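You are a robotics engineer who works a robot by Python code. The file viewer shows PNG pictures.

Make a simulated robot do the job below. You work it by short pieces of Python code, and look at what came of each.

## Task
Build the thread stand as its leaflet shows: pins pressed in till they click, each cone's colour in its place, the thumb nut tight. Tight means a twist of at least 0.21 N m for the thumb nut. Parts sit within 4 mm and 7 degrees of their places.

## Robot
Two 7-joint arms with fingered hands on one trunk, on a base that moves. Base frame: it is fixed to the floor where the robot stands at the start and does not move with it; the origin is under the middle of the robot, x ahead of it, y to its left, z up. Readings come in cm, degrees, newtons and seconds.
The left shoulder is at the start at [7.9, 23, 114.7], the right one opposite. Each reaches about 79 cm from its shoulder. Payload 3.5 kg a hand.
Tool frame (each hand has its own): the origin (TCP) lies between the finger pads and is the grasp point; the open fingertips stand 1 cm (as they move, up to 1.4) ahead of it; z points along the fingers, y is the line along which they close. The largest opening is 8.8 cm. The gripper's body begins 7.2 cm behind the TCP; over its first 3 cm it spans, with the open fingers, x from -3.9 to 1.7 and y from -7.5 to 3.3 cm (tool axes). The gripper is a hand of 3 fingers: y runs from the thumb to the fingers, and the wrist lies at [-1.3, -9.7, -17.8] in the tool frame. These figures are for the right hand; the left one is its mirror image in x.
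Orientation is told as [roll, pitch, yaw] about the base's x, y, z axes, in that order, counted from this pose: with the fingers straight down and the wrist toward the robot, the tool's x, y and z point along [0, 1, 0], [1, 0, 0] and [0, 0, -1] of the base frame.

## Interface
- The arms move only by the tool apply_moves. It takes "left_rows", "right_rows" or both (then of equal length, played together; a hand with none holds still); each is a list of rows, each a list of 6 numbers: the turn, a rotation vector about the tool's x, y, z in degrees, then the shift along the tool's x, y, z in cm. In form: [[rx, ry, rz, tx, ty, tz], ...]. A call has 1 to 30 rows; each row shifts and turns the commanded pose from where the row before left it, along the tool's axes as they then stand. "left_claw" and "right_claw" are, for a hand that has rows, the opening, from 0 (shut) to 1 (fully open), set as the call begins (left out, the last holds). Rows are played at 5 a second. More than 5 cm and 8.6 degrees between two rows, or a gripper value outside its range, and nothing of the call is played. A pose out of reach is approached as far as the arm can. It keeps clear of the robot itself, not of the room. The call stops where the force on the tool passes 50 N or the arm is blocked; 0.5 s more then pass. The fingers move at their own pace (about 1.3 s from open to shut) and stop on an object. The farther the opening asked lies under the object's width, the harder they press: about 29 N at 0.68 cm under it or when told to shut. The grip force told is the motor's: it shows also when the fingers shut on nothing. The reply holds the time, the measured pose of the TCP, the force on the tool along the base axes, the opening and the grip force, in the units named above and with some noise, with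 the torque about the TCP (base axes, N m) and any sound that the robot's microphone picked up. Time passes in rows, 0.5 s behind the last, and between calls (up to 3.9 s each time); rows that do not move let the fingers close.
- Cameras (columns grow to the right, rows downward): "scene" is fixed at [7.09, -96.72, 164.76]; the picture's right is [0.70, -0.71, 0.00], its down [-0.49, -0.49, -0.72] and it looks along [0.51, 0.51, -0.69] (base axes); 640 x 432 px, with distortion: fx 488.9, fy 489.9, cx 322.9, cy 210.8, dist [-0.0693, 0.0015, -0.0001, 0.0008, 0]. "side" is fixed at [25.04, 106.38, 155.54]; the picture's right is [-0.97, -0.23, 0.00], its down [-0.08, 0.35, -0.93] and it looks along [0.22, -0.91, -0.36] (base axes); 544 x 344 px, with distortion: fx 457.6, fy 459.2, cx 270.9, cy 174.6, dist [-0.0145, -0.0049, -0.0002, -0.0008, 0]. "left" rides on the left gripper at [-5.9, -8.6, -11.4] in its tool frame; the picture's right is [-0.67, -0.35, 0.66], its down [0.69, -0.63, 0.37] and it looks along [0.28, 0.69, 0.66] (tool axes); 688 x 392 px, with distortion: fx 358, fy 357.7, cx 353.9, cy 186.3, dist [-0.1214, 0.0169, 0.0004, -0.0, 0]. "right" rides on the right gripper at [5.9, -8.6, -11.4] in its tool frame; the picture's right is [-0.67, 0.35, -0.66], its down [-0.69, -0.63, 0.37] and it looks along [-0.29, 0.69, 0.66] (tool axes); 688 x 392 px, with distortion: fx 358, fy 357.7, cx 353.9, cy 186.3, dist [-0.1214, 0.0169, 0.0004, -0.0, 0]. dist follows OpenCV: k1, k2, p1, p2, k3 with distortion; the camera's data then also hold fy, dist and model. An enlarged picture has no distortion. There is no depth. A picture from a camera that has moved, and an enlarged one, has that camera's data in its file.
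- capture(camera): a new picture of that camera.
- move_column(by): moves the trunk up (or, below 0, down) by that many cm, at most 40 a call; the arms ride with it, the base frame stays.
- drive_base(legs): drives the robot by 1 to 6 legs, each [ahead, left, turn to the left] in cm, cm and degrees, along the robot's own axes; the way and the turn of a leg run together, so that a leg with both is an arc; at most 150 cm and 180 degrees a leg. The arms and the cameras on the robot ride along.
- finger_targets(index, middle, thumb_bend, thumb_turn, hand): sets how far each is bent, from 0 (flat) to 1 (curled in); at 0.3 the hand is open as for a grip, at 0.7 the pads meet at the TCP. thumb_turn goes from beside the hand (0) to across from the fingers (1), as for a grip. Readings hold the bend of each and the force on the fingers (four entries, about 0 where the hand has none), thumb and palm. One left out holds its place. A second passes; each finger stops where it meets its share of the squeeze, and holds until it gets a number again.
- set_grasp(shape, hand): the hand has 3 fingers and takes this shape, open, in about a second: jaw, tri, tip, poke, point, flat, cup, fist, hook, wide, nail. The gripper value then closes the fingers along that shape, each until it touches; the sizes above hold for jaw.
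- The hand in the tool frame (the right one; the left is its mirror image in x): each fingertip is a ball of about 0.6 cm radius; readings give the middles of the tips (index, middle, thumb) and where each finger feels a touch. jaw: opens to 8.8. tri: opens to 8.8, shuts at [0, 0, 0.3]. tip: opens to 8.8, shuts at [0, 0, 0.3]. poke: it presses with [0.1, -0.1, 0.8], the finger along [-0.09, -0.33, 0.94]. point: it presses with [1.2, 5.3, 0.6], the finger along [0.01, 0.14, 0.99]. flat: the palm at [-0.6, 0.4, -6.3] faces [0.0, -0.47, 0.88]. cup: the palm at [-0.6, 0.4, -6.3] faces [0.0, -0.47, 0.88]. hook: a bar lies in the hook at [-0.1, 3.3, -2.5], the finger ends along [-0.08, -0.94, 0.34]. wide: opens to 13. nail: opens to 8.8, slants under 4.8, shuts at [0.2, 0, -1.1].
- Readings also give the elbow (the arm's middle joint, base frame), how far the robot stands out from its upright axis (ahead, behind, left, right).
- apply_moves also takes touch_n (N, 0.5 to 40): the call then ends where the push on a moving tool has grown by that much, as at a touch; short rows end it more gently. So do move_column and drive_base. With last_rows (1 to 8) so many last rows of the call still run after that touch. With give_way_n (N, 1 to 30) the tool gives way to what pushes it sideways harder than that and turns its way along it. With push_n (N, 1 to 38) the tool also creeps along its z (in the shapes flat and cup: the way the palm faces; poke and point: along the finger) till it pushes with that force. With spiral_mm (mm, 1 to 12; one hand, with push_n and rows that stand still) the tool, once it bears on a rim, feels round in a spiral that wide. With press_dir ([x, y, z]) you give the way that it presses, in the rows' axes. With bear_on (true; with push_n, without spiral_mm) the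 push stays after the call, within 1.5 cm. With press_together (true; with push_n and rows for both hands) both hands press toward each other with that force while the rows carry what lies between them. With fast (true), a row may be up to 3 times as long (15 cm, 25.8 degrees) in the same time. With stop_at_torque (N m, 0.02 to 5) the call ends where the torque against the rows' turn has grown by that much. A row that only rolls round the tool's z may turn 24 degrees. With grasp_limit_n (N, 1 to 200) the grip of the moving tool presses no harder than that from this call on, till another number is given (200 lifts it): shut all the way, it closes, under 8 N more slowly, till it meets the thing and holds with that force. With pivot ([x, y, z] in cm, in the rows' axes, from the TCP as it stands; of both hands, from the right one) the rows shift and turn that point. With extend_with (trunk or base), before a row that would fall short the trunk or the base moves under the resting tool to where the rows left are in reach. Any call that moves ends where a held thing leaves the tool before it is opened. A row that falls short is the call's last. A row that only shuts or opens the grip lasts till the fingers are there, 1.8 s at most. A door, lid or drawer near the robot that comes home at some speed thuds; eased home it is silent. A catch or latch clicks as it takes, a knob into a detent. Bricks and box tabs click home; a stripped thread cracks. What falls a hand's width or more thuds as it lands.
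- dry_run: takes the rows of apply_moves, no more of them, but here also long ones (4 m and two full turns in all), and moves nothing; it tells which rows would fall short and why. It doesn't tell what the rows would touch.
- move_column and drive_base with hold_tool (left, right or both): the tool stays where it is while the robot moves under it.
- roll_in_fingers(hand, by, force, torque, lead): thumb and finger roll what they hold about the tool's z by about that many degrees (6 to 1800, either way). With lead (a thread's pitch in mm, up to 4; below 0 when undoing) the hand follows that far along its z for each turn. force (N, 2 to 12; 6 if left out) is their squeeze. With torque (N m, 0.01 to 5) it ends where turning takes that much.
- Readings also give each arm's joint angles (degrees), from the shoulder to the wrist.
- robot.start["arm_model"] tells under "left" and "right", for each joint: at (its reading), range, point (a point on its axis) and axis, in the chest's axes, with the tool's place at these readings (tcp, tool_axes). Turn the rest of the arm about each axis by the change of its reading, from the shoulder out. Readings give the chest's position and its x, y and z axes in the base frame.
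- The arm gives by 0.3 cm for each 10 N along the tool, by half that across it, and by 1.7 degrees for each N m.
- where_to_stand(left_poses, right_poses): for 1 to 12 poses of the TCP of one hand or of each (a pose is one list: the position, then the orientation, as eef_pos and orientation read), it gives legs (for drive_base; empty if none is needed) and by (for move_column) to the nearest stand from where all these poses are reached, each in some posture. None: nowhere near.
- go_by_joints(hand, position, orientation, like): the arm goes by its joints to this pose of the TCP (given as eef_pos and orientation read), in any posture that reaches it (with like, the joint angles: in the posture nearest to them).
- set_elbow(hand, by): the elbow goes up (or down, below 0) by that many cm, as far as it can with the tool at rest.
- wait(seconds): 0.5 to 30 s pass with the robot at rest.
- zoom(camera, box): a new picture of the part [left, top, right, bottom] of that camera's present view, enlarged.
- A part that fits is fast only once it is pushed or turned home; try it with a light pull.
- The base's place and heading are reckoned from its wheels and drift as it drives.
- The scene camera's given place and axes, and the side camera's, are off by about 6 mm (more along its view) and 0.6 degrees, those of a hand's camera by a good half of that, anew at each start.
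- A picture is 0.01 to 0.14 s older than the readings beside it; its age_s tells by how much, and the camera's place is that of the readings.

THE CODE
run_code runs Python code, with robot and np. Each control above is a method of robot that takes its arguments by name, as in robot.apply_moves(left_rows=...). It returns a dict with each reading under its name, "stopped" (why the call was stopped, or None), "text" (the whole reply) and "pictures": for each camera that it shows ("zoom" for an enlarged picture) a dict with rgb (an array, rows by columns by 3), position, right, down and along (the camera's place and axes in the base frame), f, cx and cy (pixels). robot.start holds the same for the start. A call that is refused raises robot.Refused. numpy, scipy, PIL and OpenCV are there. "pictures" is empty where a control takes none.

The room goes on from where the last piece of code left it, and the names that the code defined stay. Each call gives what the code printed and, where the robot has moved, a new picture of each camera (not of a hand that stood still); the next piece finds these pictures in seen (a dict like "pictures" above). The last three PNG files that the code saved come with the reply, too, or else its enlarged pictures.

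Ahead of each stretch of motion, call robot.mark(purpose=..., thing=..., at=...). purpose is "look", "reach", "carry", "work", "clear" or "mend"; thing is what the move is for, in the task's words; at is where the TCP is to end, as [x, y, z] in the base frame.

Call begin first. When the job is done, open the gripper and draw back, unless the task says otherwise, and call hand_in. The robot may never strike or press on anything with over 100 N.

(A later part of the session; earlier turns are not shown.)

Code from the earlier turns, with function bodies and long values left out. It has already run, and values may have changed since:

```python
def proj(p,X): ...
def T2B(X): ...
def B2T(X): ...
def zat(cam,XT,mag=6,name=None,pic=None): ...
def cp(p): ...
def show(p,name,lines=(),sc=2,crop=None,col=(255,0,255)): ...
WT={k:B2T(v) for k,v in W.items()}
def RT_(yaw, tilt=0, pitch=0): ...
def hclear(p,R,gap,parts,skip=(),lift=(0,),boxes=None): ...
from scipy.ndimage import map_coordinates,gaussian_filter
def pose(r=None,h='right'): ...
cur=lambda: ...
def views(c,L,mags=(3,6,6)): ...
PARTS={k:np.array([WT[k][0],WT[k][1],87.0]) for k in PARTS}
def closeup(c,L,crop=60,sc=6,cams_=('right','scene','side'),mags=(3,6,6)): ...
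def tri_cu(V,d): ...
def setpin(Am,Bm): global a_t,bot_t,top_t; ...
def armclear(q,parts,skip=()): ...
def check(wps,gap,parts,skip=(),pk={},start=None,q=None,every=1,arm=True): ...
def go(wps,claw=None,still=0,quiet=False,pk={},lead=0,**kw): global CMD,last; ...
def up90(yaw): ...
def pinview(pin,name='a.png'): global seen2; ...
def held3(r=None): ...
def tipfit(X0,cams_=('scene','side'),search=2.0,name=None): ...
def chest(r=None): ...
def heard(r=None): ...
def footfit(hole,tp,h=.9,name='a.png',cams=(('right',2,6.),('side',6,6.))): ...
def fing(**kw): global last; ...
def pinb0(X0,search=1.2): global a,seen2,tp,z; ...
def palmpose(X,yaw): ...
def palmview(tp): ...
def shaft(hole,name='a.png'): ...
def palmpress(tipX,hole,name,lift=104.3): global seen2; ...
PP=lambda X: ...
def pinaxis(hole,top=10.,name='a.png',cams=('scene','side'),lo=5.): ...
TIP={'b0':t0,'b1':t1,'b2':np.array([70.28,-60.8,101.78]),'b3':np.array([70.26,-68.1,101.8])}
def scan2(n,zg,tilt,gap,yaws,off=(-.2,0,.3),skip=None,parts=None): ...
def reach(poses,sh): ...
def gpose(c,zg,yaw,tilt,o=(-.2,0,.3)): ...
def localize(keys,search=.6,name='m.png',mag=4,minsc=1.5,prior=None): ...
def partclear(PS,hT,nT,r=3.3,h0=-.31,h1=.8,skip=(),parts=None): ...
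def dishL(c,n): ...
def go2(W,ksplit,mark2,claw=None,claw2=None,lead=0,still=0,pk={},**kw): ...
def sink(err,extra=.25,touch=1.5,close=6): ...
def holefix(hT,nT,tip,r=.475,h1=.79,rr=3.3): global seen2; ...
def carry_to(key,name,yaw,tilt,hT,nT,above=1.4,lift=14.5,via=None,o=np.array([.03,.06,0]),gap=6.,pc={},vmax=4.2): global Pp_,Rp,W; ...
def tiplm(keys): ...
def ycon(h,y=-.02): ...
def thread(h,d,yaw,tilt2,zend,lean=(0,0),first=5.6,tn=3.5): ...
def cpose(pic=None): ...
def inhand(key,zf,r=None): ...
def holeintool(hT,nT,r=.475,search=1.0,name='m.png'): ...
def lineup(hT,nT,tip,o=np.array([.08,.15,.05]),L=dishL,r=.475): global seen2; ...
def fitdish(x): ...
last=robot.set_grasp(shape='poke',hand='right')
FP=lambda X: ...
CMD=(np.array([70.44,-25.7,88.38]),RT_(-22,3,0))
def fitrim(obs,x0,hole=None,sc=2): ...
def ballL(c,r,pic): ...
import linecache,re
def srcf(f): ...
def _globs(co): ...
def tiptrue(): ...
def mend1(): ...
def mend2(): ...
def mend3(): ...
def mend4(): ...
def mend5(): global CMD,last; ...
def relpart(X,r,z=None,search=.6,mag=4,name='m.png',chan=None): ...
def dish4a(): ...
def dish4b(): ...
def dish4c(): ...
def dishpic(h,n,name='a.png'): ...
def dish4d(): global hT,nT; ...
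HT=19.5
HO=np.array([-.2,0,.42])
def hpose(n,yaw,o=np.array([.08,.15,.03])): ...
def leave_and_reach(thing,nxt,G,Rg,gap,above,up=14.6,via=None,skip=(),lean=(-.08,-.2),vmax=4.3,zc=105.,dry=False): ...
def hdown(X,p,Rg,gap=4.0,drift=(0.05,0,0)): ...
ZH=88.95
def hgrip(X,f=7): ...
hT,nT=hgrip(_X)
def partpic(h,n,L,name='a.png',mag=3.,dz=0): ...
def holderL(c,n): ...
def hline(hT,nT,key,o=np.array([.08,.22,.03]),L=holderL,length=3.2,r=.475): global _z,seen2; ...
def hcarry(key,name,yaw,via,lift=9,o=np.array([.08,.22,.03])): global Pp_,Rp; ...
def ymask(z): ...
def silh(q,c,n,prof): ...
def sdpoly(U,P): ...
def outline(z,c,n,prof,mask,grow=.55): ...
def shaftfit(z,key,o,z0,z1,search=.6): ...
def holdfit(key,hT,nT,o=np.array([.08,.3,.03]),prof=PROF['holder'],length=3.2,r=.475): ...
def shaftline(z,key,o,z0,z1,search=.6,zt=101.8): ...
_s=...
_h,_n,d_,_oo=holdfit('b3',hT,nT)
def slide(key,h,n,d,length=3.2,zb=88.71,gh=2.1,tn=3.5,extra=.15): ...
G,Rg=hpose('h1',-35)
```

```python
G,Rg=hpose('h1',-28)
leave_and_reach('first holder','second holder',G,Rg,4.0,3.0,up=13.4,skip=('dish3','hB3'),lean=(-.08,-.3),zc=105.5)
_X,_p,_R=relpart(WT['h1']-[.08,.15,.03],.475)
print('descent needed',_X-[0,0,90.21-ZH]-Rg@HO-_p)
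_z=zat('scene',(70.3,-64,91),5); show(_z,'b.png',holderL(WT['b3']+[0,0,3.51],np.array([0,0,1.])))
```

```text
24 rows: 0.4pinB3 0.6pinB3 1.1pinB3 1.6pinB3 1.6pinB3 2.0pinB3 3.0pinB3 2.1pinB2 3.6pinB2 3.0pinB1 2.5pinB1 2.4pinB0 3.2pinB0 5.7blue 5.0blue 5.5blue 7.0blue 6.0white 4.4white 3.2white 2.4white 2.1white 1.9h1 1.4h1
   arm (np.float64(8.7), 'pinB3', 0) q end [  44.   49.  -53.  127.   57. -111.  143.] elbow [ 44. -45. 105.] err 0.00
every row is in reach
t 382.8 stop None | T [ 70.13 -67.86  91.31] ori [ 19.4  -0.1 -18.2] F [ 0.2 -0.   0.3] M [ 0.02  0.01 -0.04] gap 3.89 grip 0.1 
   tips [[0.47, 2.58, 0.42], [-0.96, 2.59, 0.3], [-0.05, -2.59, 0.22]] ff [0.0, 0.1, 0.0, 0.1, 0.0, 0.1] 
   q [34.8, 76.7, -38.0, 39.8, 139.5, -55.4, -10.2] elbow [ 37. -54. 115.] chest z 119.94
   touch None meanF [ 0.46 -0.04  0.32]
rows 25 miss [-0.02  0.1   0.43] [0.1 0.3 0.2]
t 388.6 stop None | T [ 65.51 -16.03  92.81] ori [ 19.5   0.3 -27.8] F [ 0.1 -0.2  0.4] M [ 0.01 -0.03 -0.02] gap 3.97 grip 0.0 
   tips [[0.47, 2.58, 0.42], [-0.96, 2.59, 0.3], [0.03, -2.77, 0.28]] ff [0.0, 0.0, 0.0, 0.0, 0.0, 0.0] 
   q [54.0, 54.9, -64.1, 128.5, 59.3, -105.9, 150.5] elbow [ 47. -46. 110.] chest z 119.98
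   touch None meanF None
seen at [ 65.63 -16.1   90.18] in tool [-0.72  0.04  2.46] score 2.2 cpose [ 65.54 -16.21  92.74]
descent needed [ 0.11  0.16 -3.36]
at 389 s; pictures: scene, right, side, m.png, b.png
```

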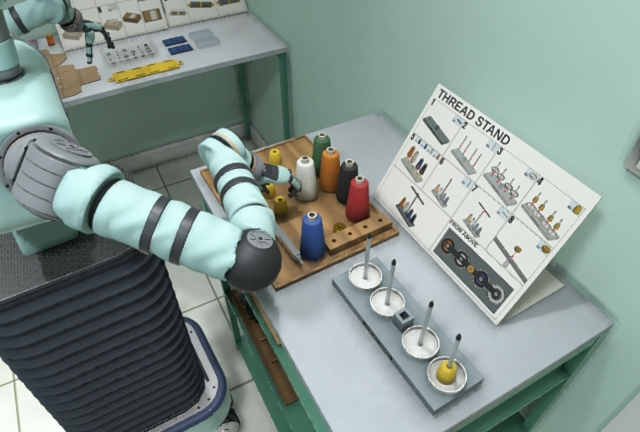

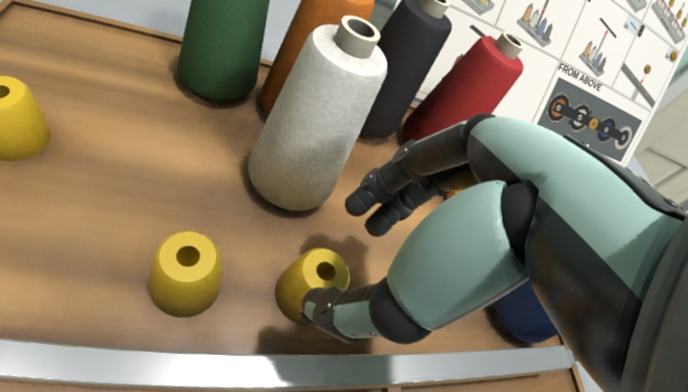

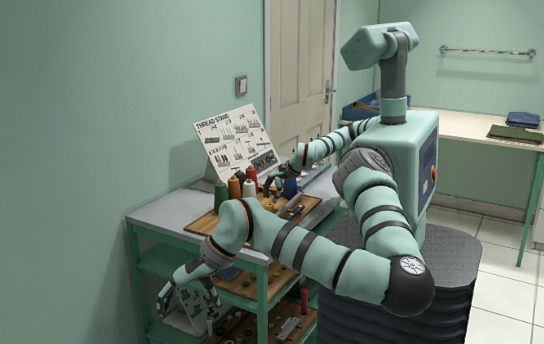

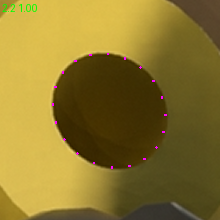

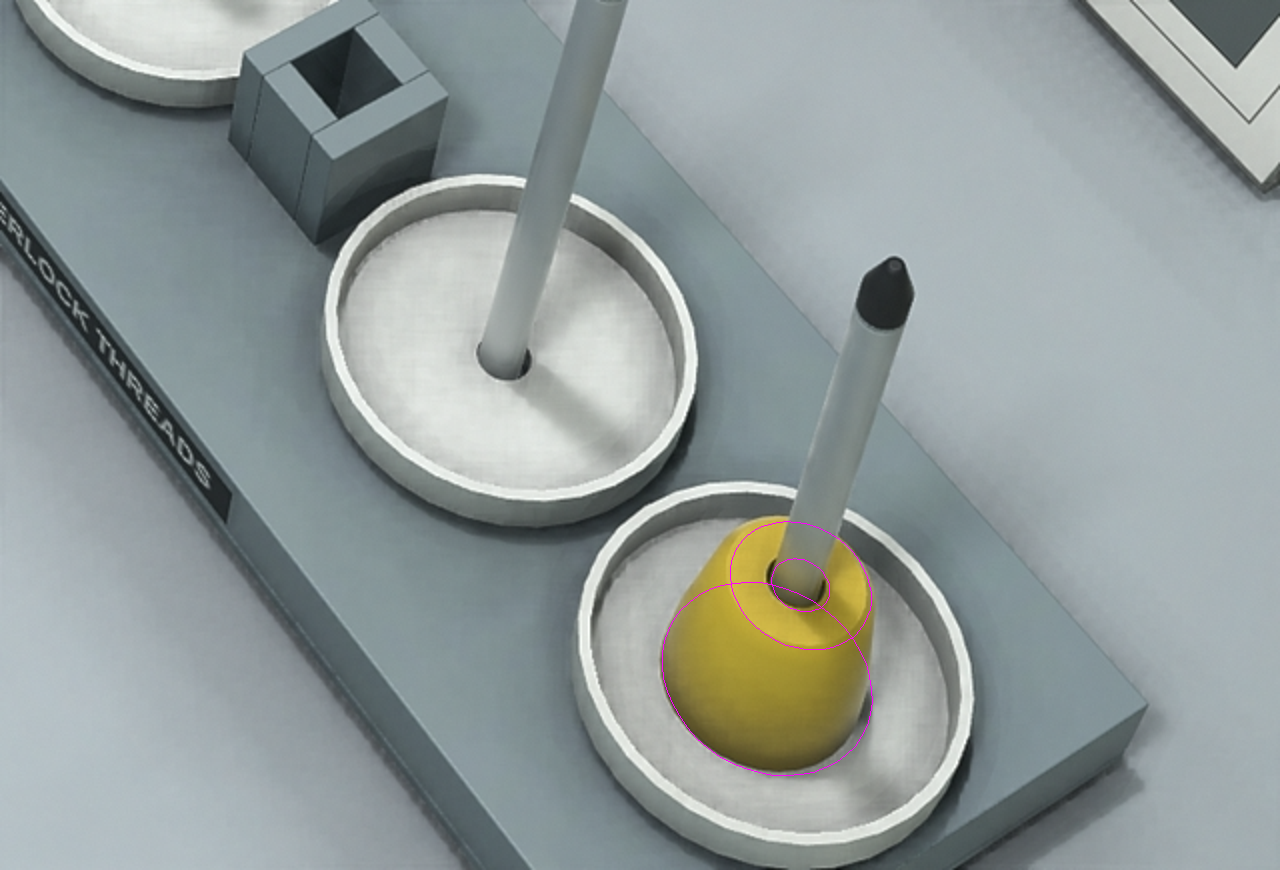

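```python
def hpick(name):
    global _X,_p,_R,hT,nT
    tgt=_X-[0,0,90.21-ZH]-Rg@HO
    go([(CMD[0]+tgt-_p+[.03,0,0],Rg,1.1)],touch_n=3,pk=dict(acc=.7))
    _X,_p,_R=relpart(_X,.475); e=_R.T@(_X-[0,0,90.21-ZH]-_p)-HO; print('axis off in tool',e)
    if last['stopped'] or np.abs(e[:2]).max()>.3 or abs(e[2])>.3: return False
    hT,nT=hgrip(_X); ff=last['right_finger forces']
    if min(ff[0],ff[1])<.8 or ff[4]<3: print('grip uneven'); return False
    PARTS.pop(name); return True
if hpick('h1'):
    if hcarry('b2','second holder',-18,[67,-29,107.5],lift=12):
        seen2=cur(); _h,_n,d_,_oo=holdfit('b2',hT,nT,o=np.array([.1,.2,0]))
```

```text
rows 4 miss [-0.19 -0.19  0.26] [0.1 0.4 0.1]
t 390.4 stop None | T [ 65.48 -16.13  89.39] ori [ 19.4   0.4 -27.9] F [0.6 0.2 0.3] M [ 0.   -0.01  0.01] gap 3.97 grip 0.0 
   tips [[0.47, 2.58, 0.42], [-0.96, 2.59, 0.3], [0.03, -2.77, 0.28]] ff [0.0, 0.0, 0.1, 0.1, 0.0, 0.0] 
   q [50.9, 52.8, -66.2, 125.0, 52.4, -101.8, 148.7] elbow [ 46. -46. 108.] chest z 119.98
   touch None meanF None
seen at [ 65.62 -16.04  90.18] in tool [ 0.27 -0.05 -0.73] score 2.3 cpose [ 65.65 -16.07  89.4 ]
axis off in tool [ 0.05 -0.04  0.03]
t 391.9 stop None | T [ 65.43 -16.09  89.38] ori [ 19.4   0.4 -27.9] F [0.1 0.8 1.2] M [-0.01 -0.03  0.  ] gap 2.16 grip 6.8 
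   tips [[0.46, 1.51, 0.27], [-0.96, 1.48, 0.33], [-0.08, -2.01, 0.18]] ff [4.5, 1.7, 0.0, 0.0, 5.9, 0.0] 
   q [50.8, 52.8, -66.2, 125.0, 52.4, -101.9, 148.8] elbow [ 46. -46. 108.] chest z 119.99
   touch [[0.41, 1.12, 0.42], [-0.76, 1.15, 0.47], [0.04, -1.53, 0.36]] meanF [ 0.06 -0.16  0.01]
seen at [ 65.38 -15.88  90.18] in tool [ 0.29 -0.27 -0.74] score 2.1 cpose [ 65.6  -16.03  89.39]
19 rows: 1.3mast 2.0white 2.2white 2.5white 3.7white 5.3white 8.0white 7.4blue 7.5blue 7.9blue 6.0pinB0 3.9pinB0 4.6pinB0 3.7pinB1 4.8pinB1 4.0pinB2 3.3pinB2 2.7pinB2 2.3pinB2
   arm (np.float64(10.6), 'blue', 0) q end [ 21.  78.   4.  70. 109. -77.  30.] elbow [ 33. -55. 115.] err 0.00
  part: 1.7mast 1.6mast 2.8mast 3.8white 4.0white 4.8white 6.8white 6.3blue 6.0blue 6.6blue 5.6pinB0 3.0pinB0 2.8pinB0 2.6pinB1 2.8pinB1 2.8pinB2 2.1pinB2 1.2pinB2 0.7pinB2
rows 20 miss [ 0.21 -0.03  0.  ] [ 0.1 -0.   0. ]
t 396.8 stop None | T [ 70.63 -61.16 104.96] ori [ 19.6   0.  -18. ] F [ 0.7  0.1 -0.6] M [ 0.01  0.   -0.01] gap 2.08 grip 7.2 
   tips [[0.46, 1.51, 0.27], [-0.91, 1.42, 0.3], [0.05, -1.95, 0.22]] ff [4.8, 1.4, 0.0, 0.0, 6.0, 0.1] 
   q [34.2, 98.0, -38.0, 72.4, 132.7, -52.3, 17.9] elbow [ 32. -56. 124.] chest z 119.91
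   touch [[0.49, 1.07, 0.42], [-0.69, 1.09, 0.43], [0.11, -1.45, 0.39]] meanF None
   shaft: low 0.11 high -0.03
shaft shift hand -0.11 side -0.10 o [ 0.17  0.28 -0.03] in-hand shift [-0.03  0.01  0.12] axis [-0.   -0.06  1.  ] rms 0.42 92 46
bottom - tip [0.18 0.24 0.57] top - tip [0.17 0.06 3.76]
at 397 s; pictures: scene, right, side, m.png, a.png
```

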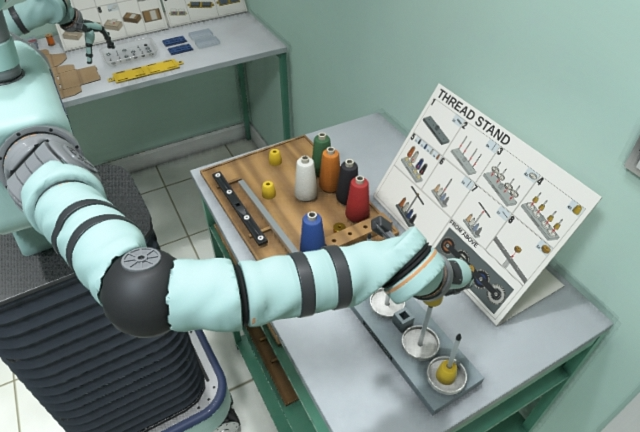

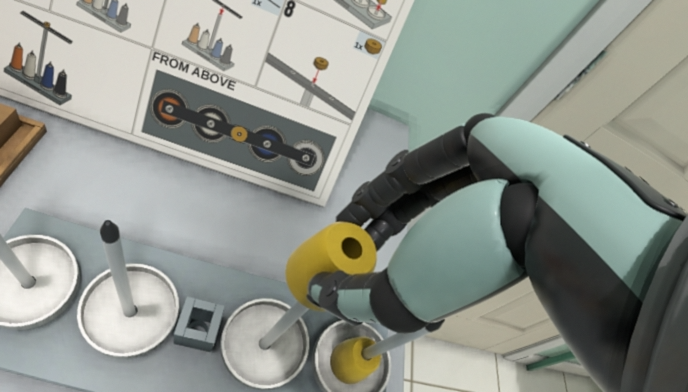

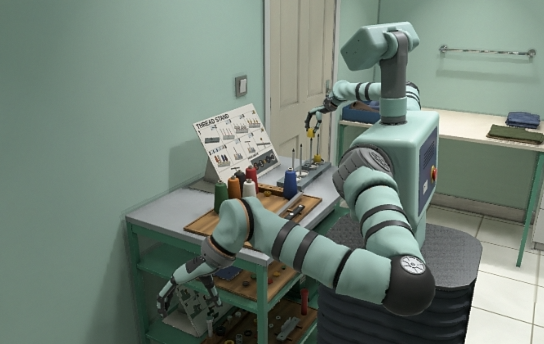

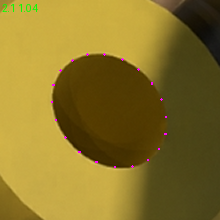

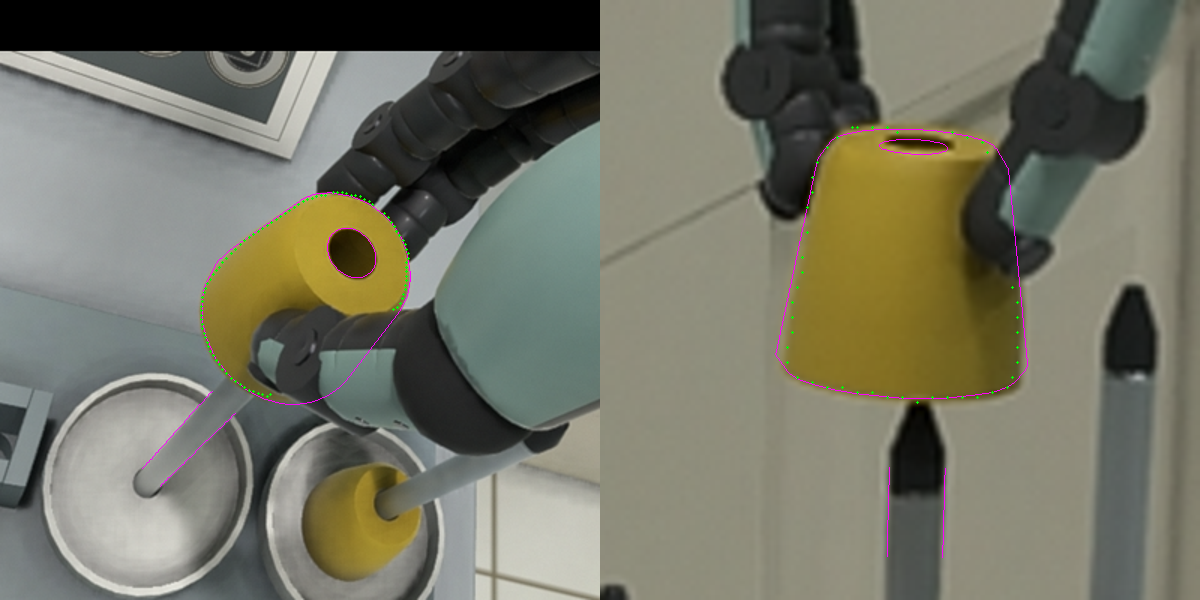

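```python
TIP['b2']=np.array([70.25,-61.0,101.8]); PARTS['pinB2']=np.array([70.25,-60.95,86.95])
slide('b2',_h,_n,d_,extra=.4,tn=3)
seen2=cur(); _z=zat('side',WT['b2']+[0,0,2.5],6); show(_z,'b.png',holderL(WT['b2']+[0,0,3.51],np.array([0,0,1.])))
```

```text
rows 22 miss [0.08 0.03 0.6 ] [0.  0.1 0. ]
t 403.6 stop stopped in row 22 (right hand): the force on the tool changed by as much as was asked; the commanded pose now lies on the row's line, as far along as the tool got | T [ 70.39 -61.07  91.5 ] ori [ 19.5   0.1 -18. ] F [ 1.1 -0.  -0.1] M [-0.01  0.01 -0.02] gap 2.15 grip 7.4 
   tips [[0.46, 1.51, 0.27], [-0.86, 1.51, 0.27], [0.05, -1.95, 0.22]] ff [5.6, 2.6, 0.0, 0.0, 6.5, 0.0] 
   q [26.4, 85.2, -39.9, 66.9, 127.9, -38.6, 5.8] elbow [ 33. -56. 117.] chest z 120.13
   >> stopped in row 22 (right hand): the force on the tool changed by as much as was asked; the commanded pose now lies on the row's line, as far along as the tool got
   touch [[0.52, 1.07, 0.38], [-0.75, 1.29, 0.85], [0.07, -1.56, 0.32]] meanF None
went down 13.459962638129156 of 13.658518690985133
at 404 s; pictures: scene, right, side, b.png
```

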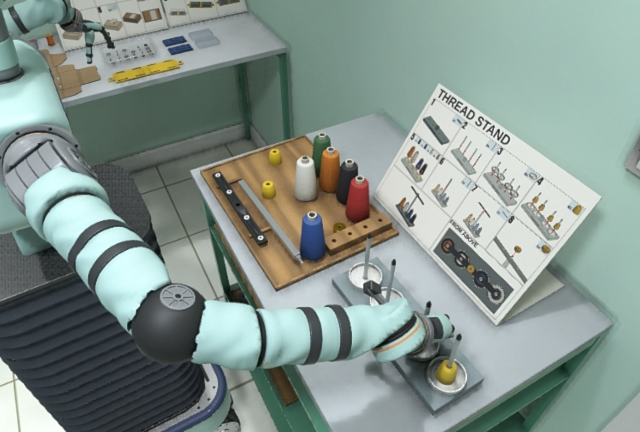

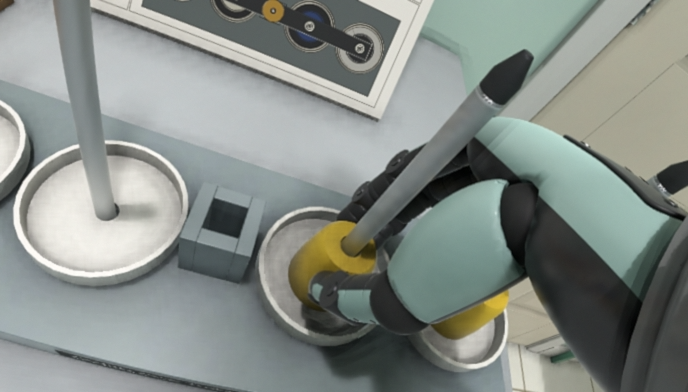

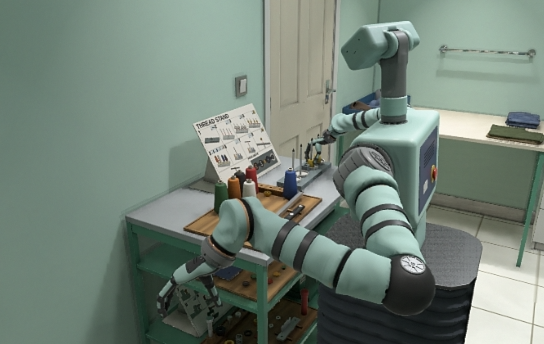

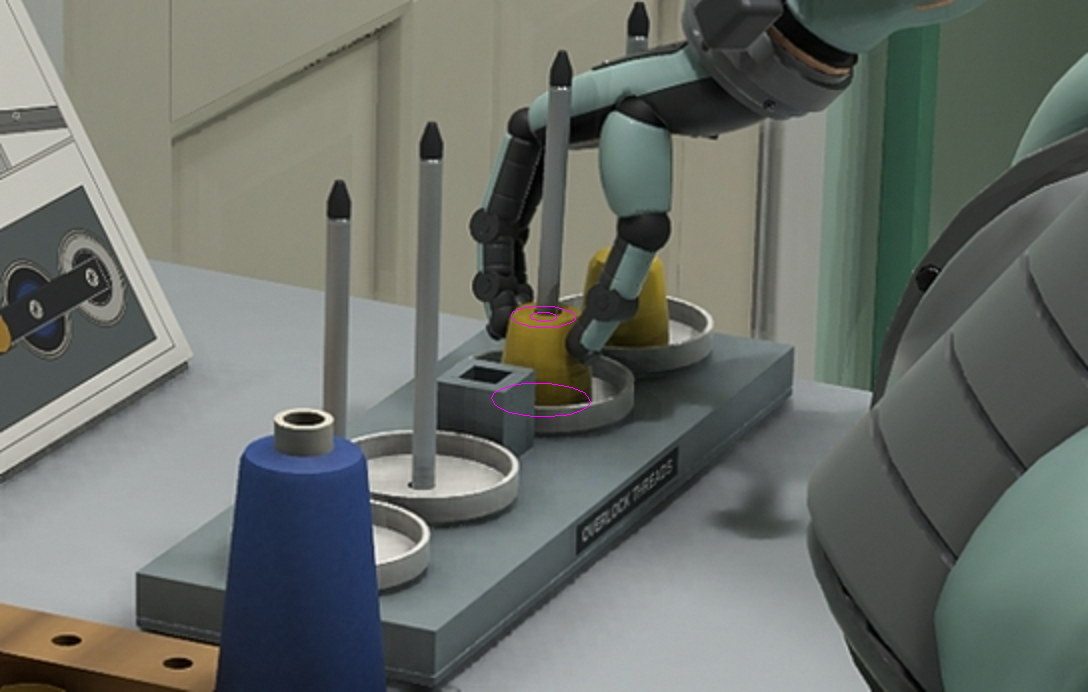

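```python
PARTS['hB2']=np.array([70.26,-60.82,88.71])
G,Rg=hpose('h2',-22)
leave_and_reach('second holder','third holder',G,Rg,3.9,3.0,up=13.4,skip=('dish2','hB2'),lean=(-.08,-.3),zc=105.5,via=(68.5,-34,105.5),dry=True)
print(hclear(G+[.08,.15,.03],Rg,3.9,PARTS,('h2',)))
```

```text
24 rows: 0.8pinB2 0.9pinB2 1.4pinB3 1.4pinB2 1.4pinB2 2.2pinB2 2.8pinB2 3.3pinB1 2.2pinB1 3.0pinB0 2.3pinB0 5.0pinB0 5.8blue 6.0blue 7.1blue 7.0white 5.0white 4.6white 4.2white 3.3white 2.4white 1.9white 1.7white 1.3h2
   arm (np.float64(8.6), 'pinB3', 0) q end [  50.   41.  -59.  123.   57. -111.  143.] elbow [ 48. -41. 105.] err 0.00
every row is in reach
(np.float64(0.4682658979345944), 'mast')
at 404 s; pictures: scene, side
```

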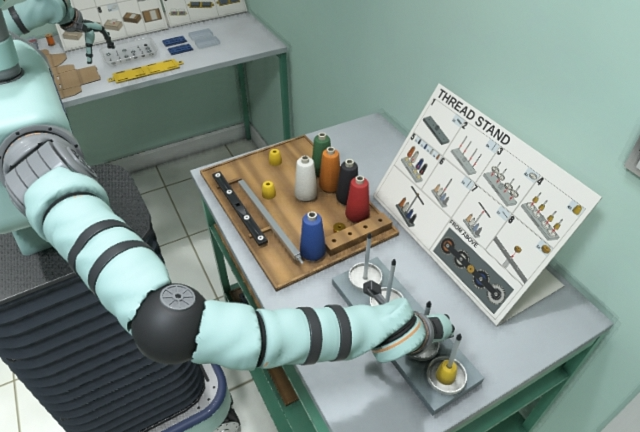

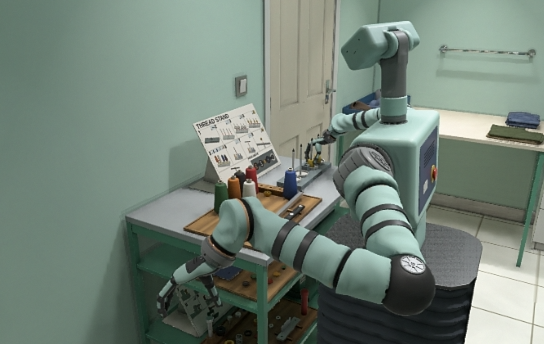

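```python
leave_and_reach('second holder','third holder',G,Rg,3.9,3.0,up=13.4,skip=('dish2','hB2'),lean=(-.08,-.3),zc=105.5,via=(68.5,-34,105.5))
_X,_p,_R=relpart(WT['h2']-[.08,.15,.03],.475)
print('descent needed',_X-[0,0,90.21-ZH]-Rg@HO-_p)
_z=zat('scene',(70.3,-60,91),5); show(_z,'b.png',holderL(WT['b2']+[0,0,3.51],np.array([0,0,1.])))
```

```text
24 rows: 0.8pinB2 0.9pinB2 1.4pinB3 1.4pinB2 1.4pinB2 2.2pinB2 2.8pinB2 3.3pinB1 2.2pinB1 3.0pinB0 2.3pinB0 5.0pinB0 5.8blue 6.0blue 7.1blue 7.0white 5.0white 4.6white 4.2white 3.3white 2.4white 1.9white 1.7white 1.3h2
   arm (np.float64(8.6), 'pinB3', 0) q end [  50.   41.  -59.  123.   57. -111.  143.] elbow [ 48. -41. 105.] err 0.00
every row is in reach
t 404.9 stop None | T [ 70.38 -61.06  91.49] ori [ 19.5   0.1 -18. ] F [-1.3  0.8 -0.5] M [ 0.01 -0.01  0.01] gap 3.78 grip 0.1 
   tips [[0.47, 2.4, 0.44], [-0.88, 2.65, 0.35], [-0.03, -2.62, 0.2]] ff [0.0, 0.0, 0.1, 0.0, 0.0, 0.1] 
   q [26.4, 85.1, -39.9, 66.9, 127.9, -38.6, 5.8] elbow [ 33. -56. 117.] chest z 120.13
   touch None meanF [ 0.4   0.01 -0.04]
rows 25 miss [-0.22  0.13  0.14] [0.  0.  0.1]
t 410.6 stop None | T [65.3  -9.8  92.52] ori [ 19.5   0.  -21.9] F [ 0.4  0.5 -0.5] M [-0.01  0.01 -0.03] gap 3.78 grip 0.0 
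   tips [[0.5, 2.57, 0.43], [-0.88, 2.65, 0.35], [-0.03, -2.62, 0.2]] ff [0.0, 0.1, 0.0, 0.0, 0.0, 0.0] 
   q [59.3, 45.4, -68.2, 124.3, 59.4, -107.8, 150.6] elbow [ 50. -41. 109.] chest z 119.86
   touch None meanF None
seen at [ 65.65 -10.03  90.18] in tool [-0.81  0.21  2.36] score 1.2 cpose [65.45 -9.97 92.67]
descent needed [ 0.22 -0.01 -3.29]
at 411 s; pictures: scene, right, side, m.png, b.png
```

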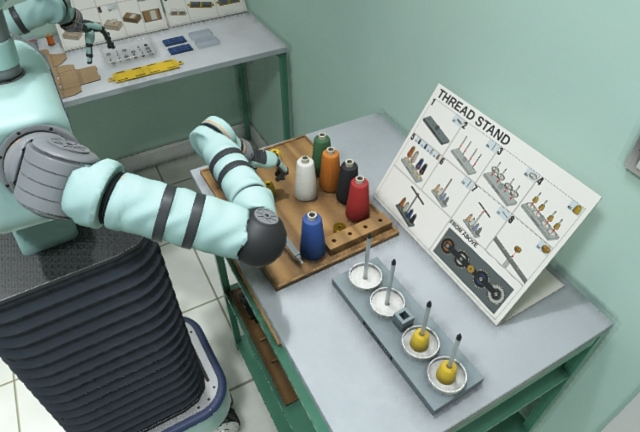

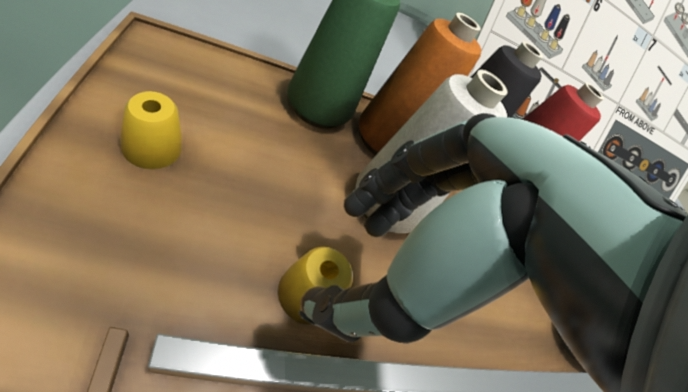

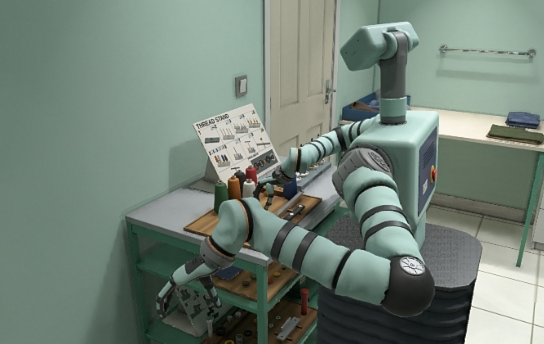

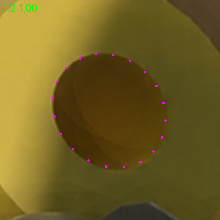

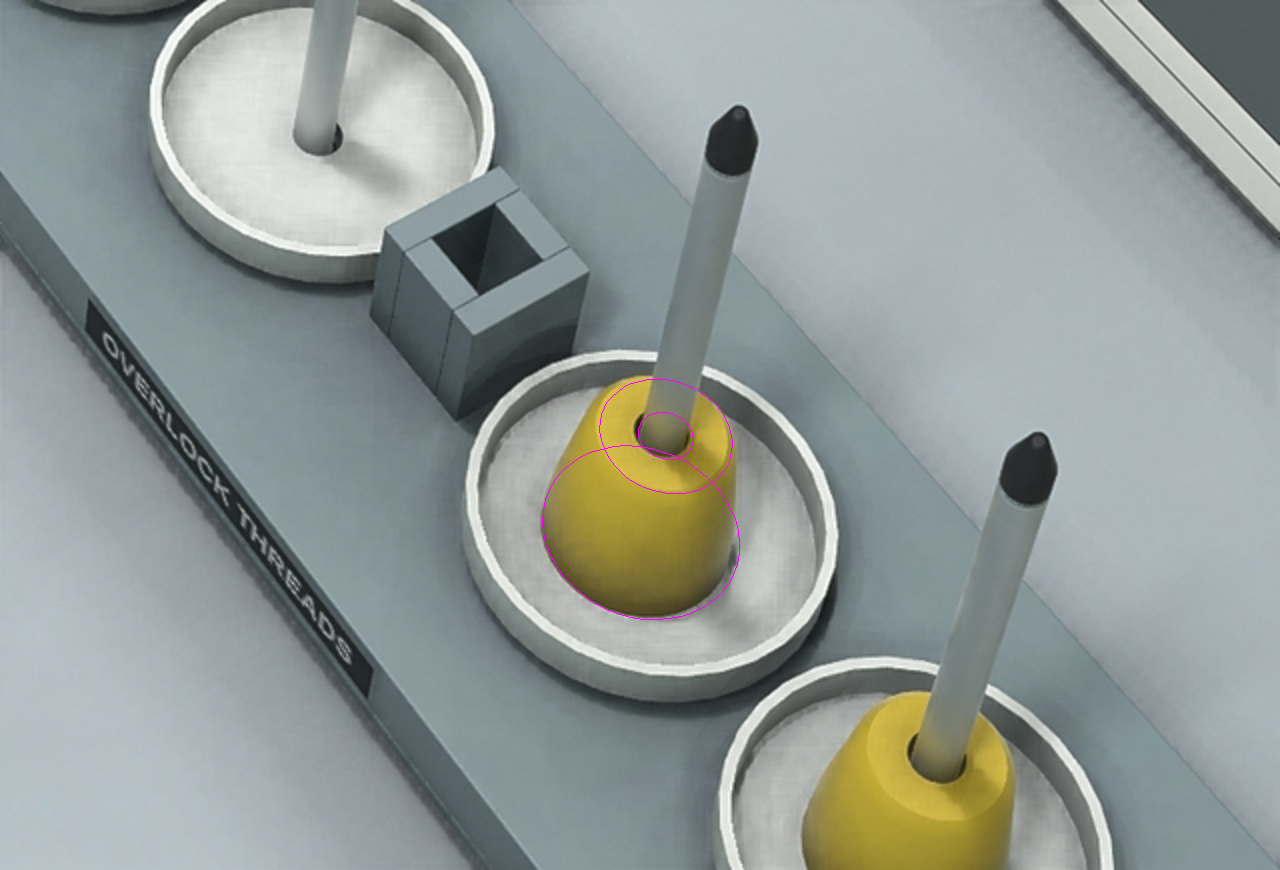

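```python
for y_ in (-18,-14,-10): print(y_,hclear(WT['b1']*[1,1,0]+[0,0,90.66]-RT_(y_,HT)@HO,RT_(y_,HT),4.,PARTS,('pinB1','dish1'),(0,1,2,4,6,9,12)))
if hpick('h2'):
    if hcarry('b1','third holder',-15,[67,-25,107.],lift=11):
        seen2=cur(); _h,_n,d_,_oo=holdfit('b1',hT,nT,o=np.array([.1,.2,0]))
```

```text
-18 (np.float64(1.3061289323582286), 'plate')
-14 (np.float64(1.3061289323582286), 'plate')
-10 (np.float64(1.3061289323582286), 'plate')
rows 4 miss [-0.19  0.05 -0.08] [0.  0.  0.1]
t 412.3 stop None | T [65.52 -9.85 89.04] ori [ 19.5   0.  -21.9] F [-1.4 -0.2 -0.3] M [0.04 0.01 0.  ] gap 3.78 grip 0.1 
   tips [[0.5, 2.57, 0.43], [-0.88, 2.65, 0.35], [-0.03, -2.62, 0.2]] ff [0.0, 0.0, 0.1, 0.0, 0.1, 0.0] 
   q [55.8, 43.9, -70.6, 120.5, 51.9, -102.5, 148.1] elbow [ 49. -41. 107.] chest z 119.86
   touch None meanF None
seen at [ 65.64 -10.05  90.18] in tool [ 0.37 -0.05 -1.09] score 1.5 cpose [ 65.69 -10.05  89.02]
axis off in tool [ 0.15 -0.05 -0.33]
at 412 s; pictures: scene, right, side, m.png
```

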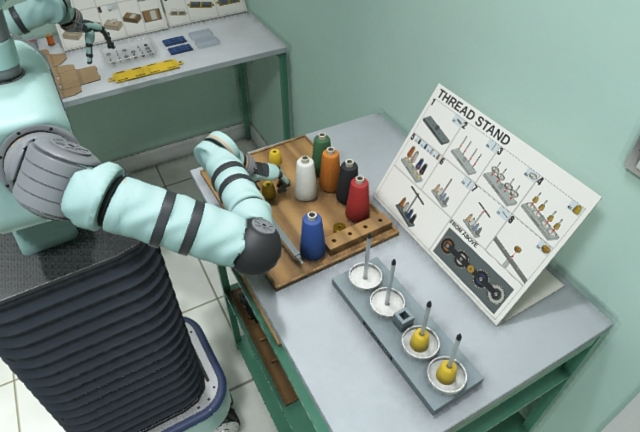

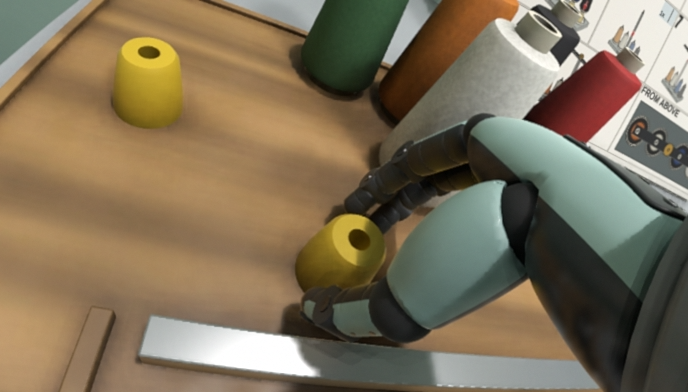

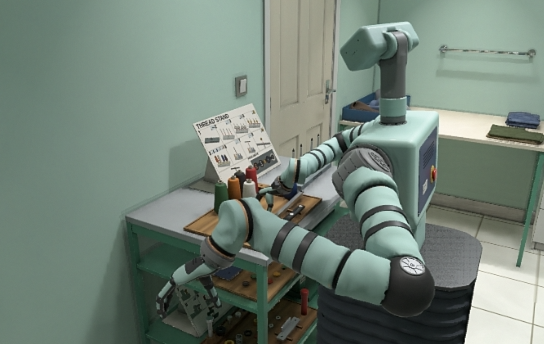

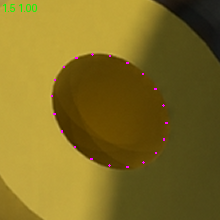

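```python
hT,nT=hgrip(_X); PARTS.pop('h2')
if min(last['right_finger forces'][:2])>.8 and hcarry('b1','third holder',-15,[67,-25,107.],lift=11):
    seen2=cur(); _h,_n,d_,_oo=holdfit('b1',hT,nT,o=np.array([.1,.2,0]))
```

```text
t 413.7 stop None | T [65.54 -9.85 89.06] ori [ 19.5   0.  -21.9] F [-0.5 -0.6  2.3] M [-0.03 -0.05 -0.03] gap 2.27 grip 5.3 
   tips [[0.47, 1.54, 0.4], [-1.01, 1.73, 0.37], [0.0, -2.11, 0.17]] ff [4.5, 1.1, 0.0, 0.0, 5.6, 0.1] 
   q [55.8, 43.9, -70.6, 120.4, 51.9, -102.4, 148.1] elbow [ 49. -41. 107.] chest z 119.86
   touch [[0.54, 1.06, 0.43], [-0.76, 1.19, 0.49], [-0.05, -1.56, 0.32]] meanF [-0.07 -0.42  0.67]
seen at [65.45 -9.99 90.18] in tool [ 0.35 -0.26 -1.09] score 1.6 cpose [ 65.7  -10.05  89.03]
18 rows: 1.2mast 1.7white 2.0white 2.5white 3.1white 4.1white 5.2white 7.6white 8.8blue 7.8blue 7.4blue 6.6pinB0 3.8pinB0 3.5pinB0 3.7pinB1 3.0pinB1 2.4pinB1 2.0pinB1
   arm (np.float64(9.4), 'blue', 0) q end [ 15.  82.   1.  92. 103. -70.  48.] elbow [ 31. -56. 116.] err 0.00
  part: 1.6mast 1.6mast 2.9mast 5.2white 4.9white 4.5white 4.9white 6.9white 7.7blue 6.5blue 6.4blue 6.4pinB0 3.1pinB0 2.5pinB0 2.7pinB1 2.0pinB1 1.1pinB1 0.7pinB1
rows 19 miss [-0.15 -0.31 -0.15] [0.2 0.  0. ]
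t 418.6 stop None | T [ 70.15 -51.09 104.45] ori [ 19.7   0.1 -15. ] F [-0.3  0.6 -0.9] M [0.   0.02 0.  ] gap 2.2 grip 6.8 
   tips [[0.47, 1.54, 0.4], [-0.99, 1.57, 0.26], [0.15, -2.04, 0.24]] ff [6.5, 0.4, 0.1, 0.0, 6.8, 0.2] 
   q [31.2, 101.8, -36.1, 94.4, 116.0, -43.6, 37.7] elbow [ 31. -56. 126.] chest z 120.14
   touch [[0.47, 1.16, 0.36], [-0.69, 1.25, 0.46], [0.11, -1.55, 0.35]] meanF None
   shaft: low 0.09 high -0.14
shaft shift hand -0.27 side -0.02 o [ 0.01  0.53 -0.04] in-hand shift [ 0.09 -0.03  0.01] axis [ 0.03 -0.04  1.  ] rms 0.44 87 46
bottom - tip [-0.31  0.15  0.58] top - tip [-0.22  0.03  3.78]
at 419 s; pictures: scene, right, side, m.png, a.png
```

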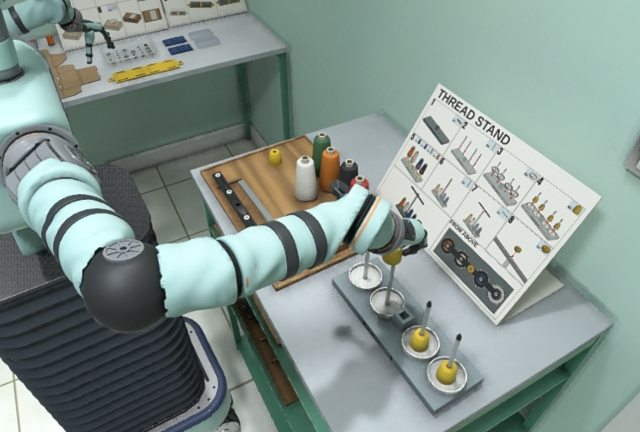

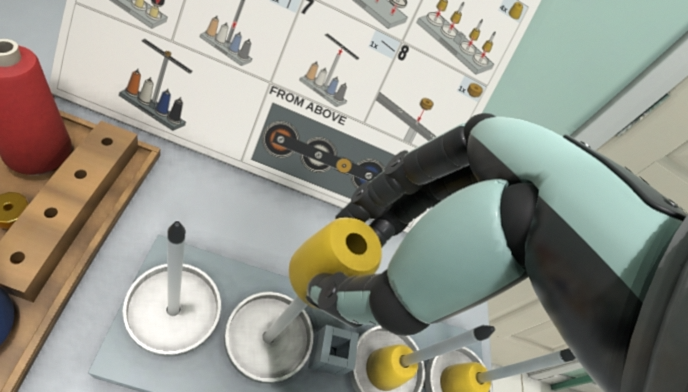

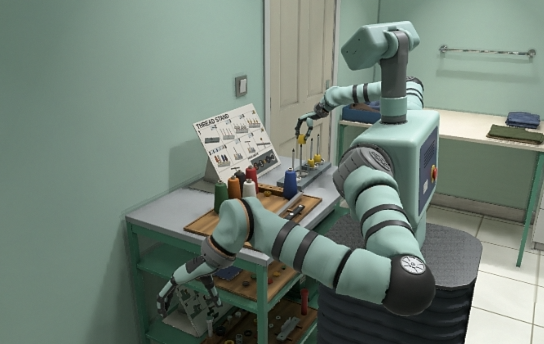

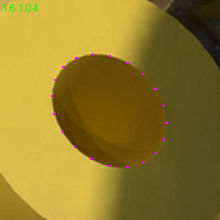

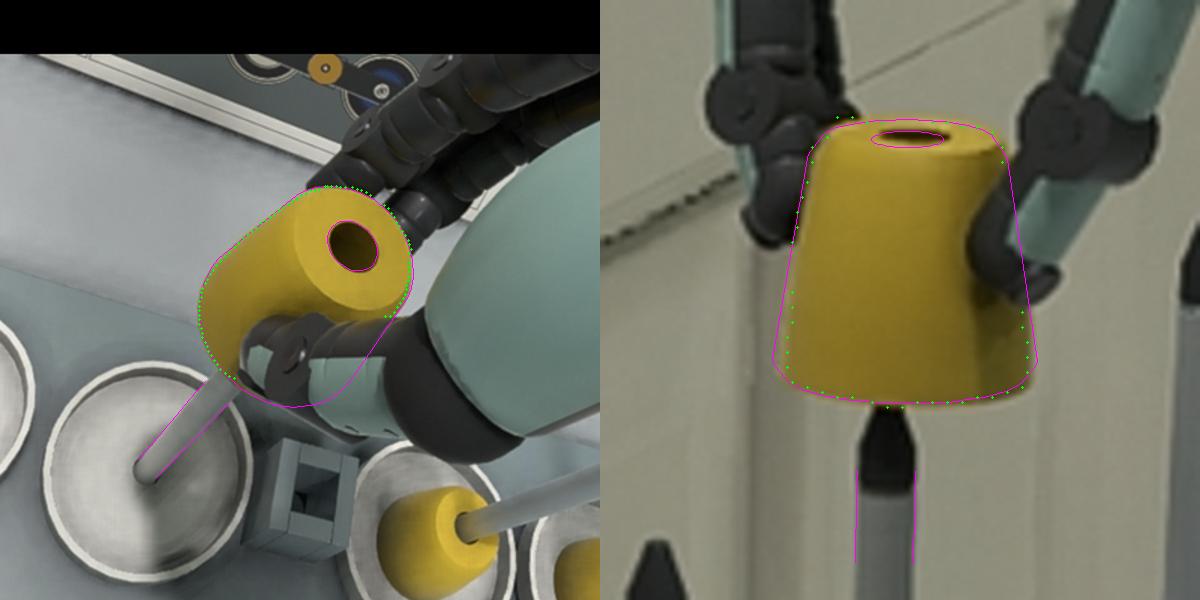

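```python
def scenecheck(key,h,n,oo,L=holderL,length=3.2,name='b.png'):
    p,R=cpose(seen2['right']); c=p+oo+R@h; nw=R@n; tip=TIP[key]
    z=zat('scene',c-nw*length,6,pic=seen2); t,w,Lp=shaftline(z,key,np.zeros(3),96.5,100.6,.5); print('scene: pin tip off its model by',round(t,2),'along',w)
    u,v=proj(cp(z),T2B(c-nw*length)).astype(int); show(z,name,[l+w*t for l in L(c,nw)]+Lp,sc=3,crop=(u-150,v-130,u+150,v+130))
scenecheck('b1',_h,_n,_oo)
```

```text
shaft: low -0.32 high -0.40
scene: pin tip off its model by -0.42 along [-0.73  0.68  0.  ]
at 419 s; pictures: b.png
```

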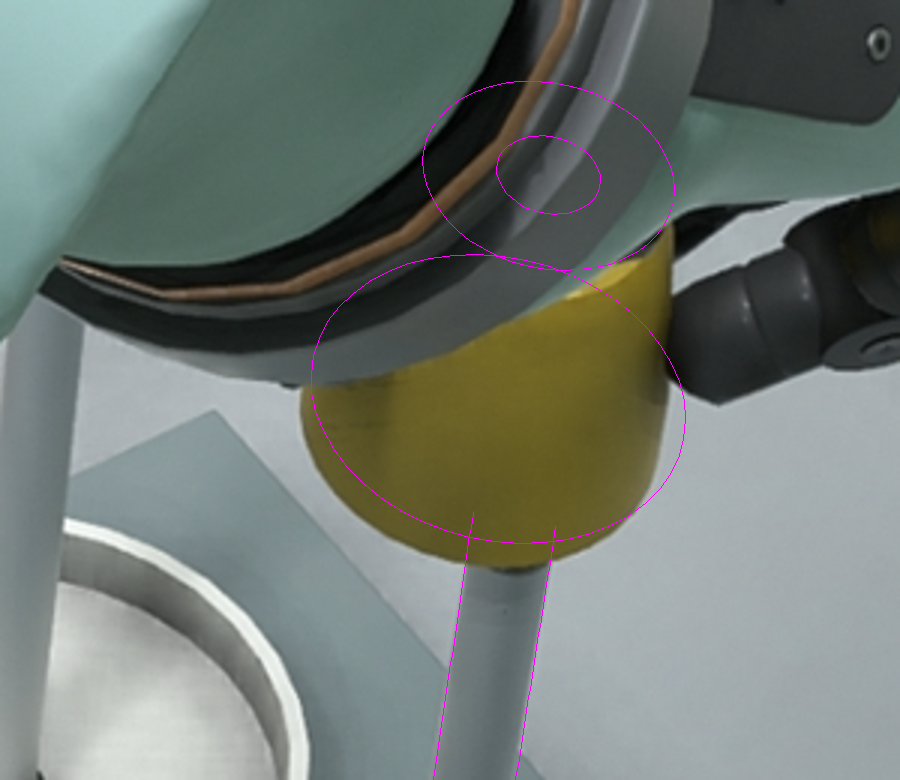

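```python
TIP['b1']=np.array([70.19,-50.92,101.8]); PARTS['pinB1']=np.array([70.2,-50.9,86.95])
slide('b1',_h,_n,np.array([-.34,.19,.58]),gh=1.8,extra=.35,tn=3)
seen2=cur(); _z=zat('side',WT['b1']+[0,0,2.5],6); show(_z,'b.png',holderL(WT['b1']+[0,0,3.51],np.array([0,0,1.])))
PARTS['hB1']=np.array([70.23,-50.82,88.71])
G,Rg=hpose('h3',-12)
leave_and_reach('third holder','fourth holder',G,Rg,3.9,3.0,up=13.6,skip=('dish1','hB1'),lean=(-.08,-.3),via=(68.5,-22,105.),dry=True)
```

```text
rows 22 miss [ 0.01 -0.05  0.5 ] [0.2 0.  0. ]
t 425.3 stop stopped in row 21 (right hand): the force on the tool changed by as much as was asked; the commanded pose now lies on the row's line, as far along as the tool got | T [ 70.6  -50.94  91.04] ori [ 19.7   0.1 -15. ] F [ 0.  -0.1  1.7] M [ 0.    0.   -0.01] gap 2.02 grip 7.1 
   tips [[0.51, 1.39, 0.48], [-0.99, 1.57, 0.26], [0.09, -2.09, 0.37]] ff [6.1, 0.6, 0.1, 0.0, 6.5, 0.1] 
   q [27.6, 87.8, -44.4, 87.9, 100.5, -30.1, 34.4] elbow [ 33. -56. 119.] chest z 120.35
   >> stopped in row 21 (right hand): the force on the tool changed by as much as was asked; the commanded pose now lies on the row's line, as far along as the tool got
   touch [[0.5, 1.14, 0.37], [-0.75, 1.12, 0.5], [0.2, -1.66, 0.37]] meanF None
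went down 13.522081473598945 of 13.670000000000002
24 rows: 0.7pinB1 0.8pinB1 1.2pinB1 1.2pinB1 1.2pinB1 2.1pinB1 2.9pinB1 2.2pinB0 3.4pinB0 5.8blue 5.6blue 7.2blue 8.5white 5.8white 4.2white 4.5white 6.5green 6.9green 7.1green 6.7green 5.6h3 3.3h3 1.8h3 1.3h3
   arm (np.float64(8.4), 'pinB1', 0) q end [ 64.  26. -64.  96.  54. -92. 126.] elbow [ 53. -32. 108.] err 0.00
every row is in reach
at 425 s; pictures: scene, right, side, b.png
```

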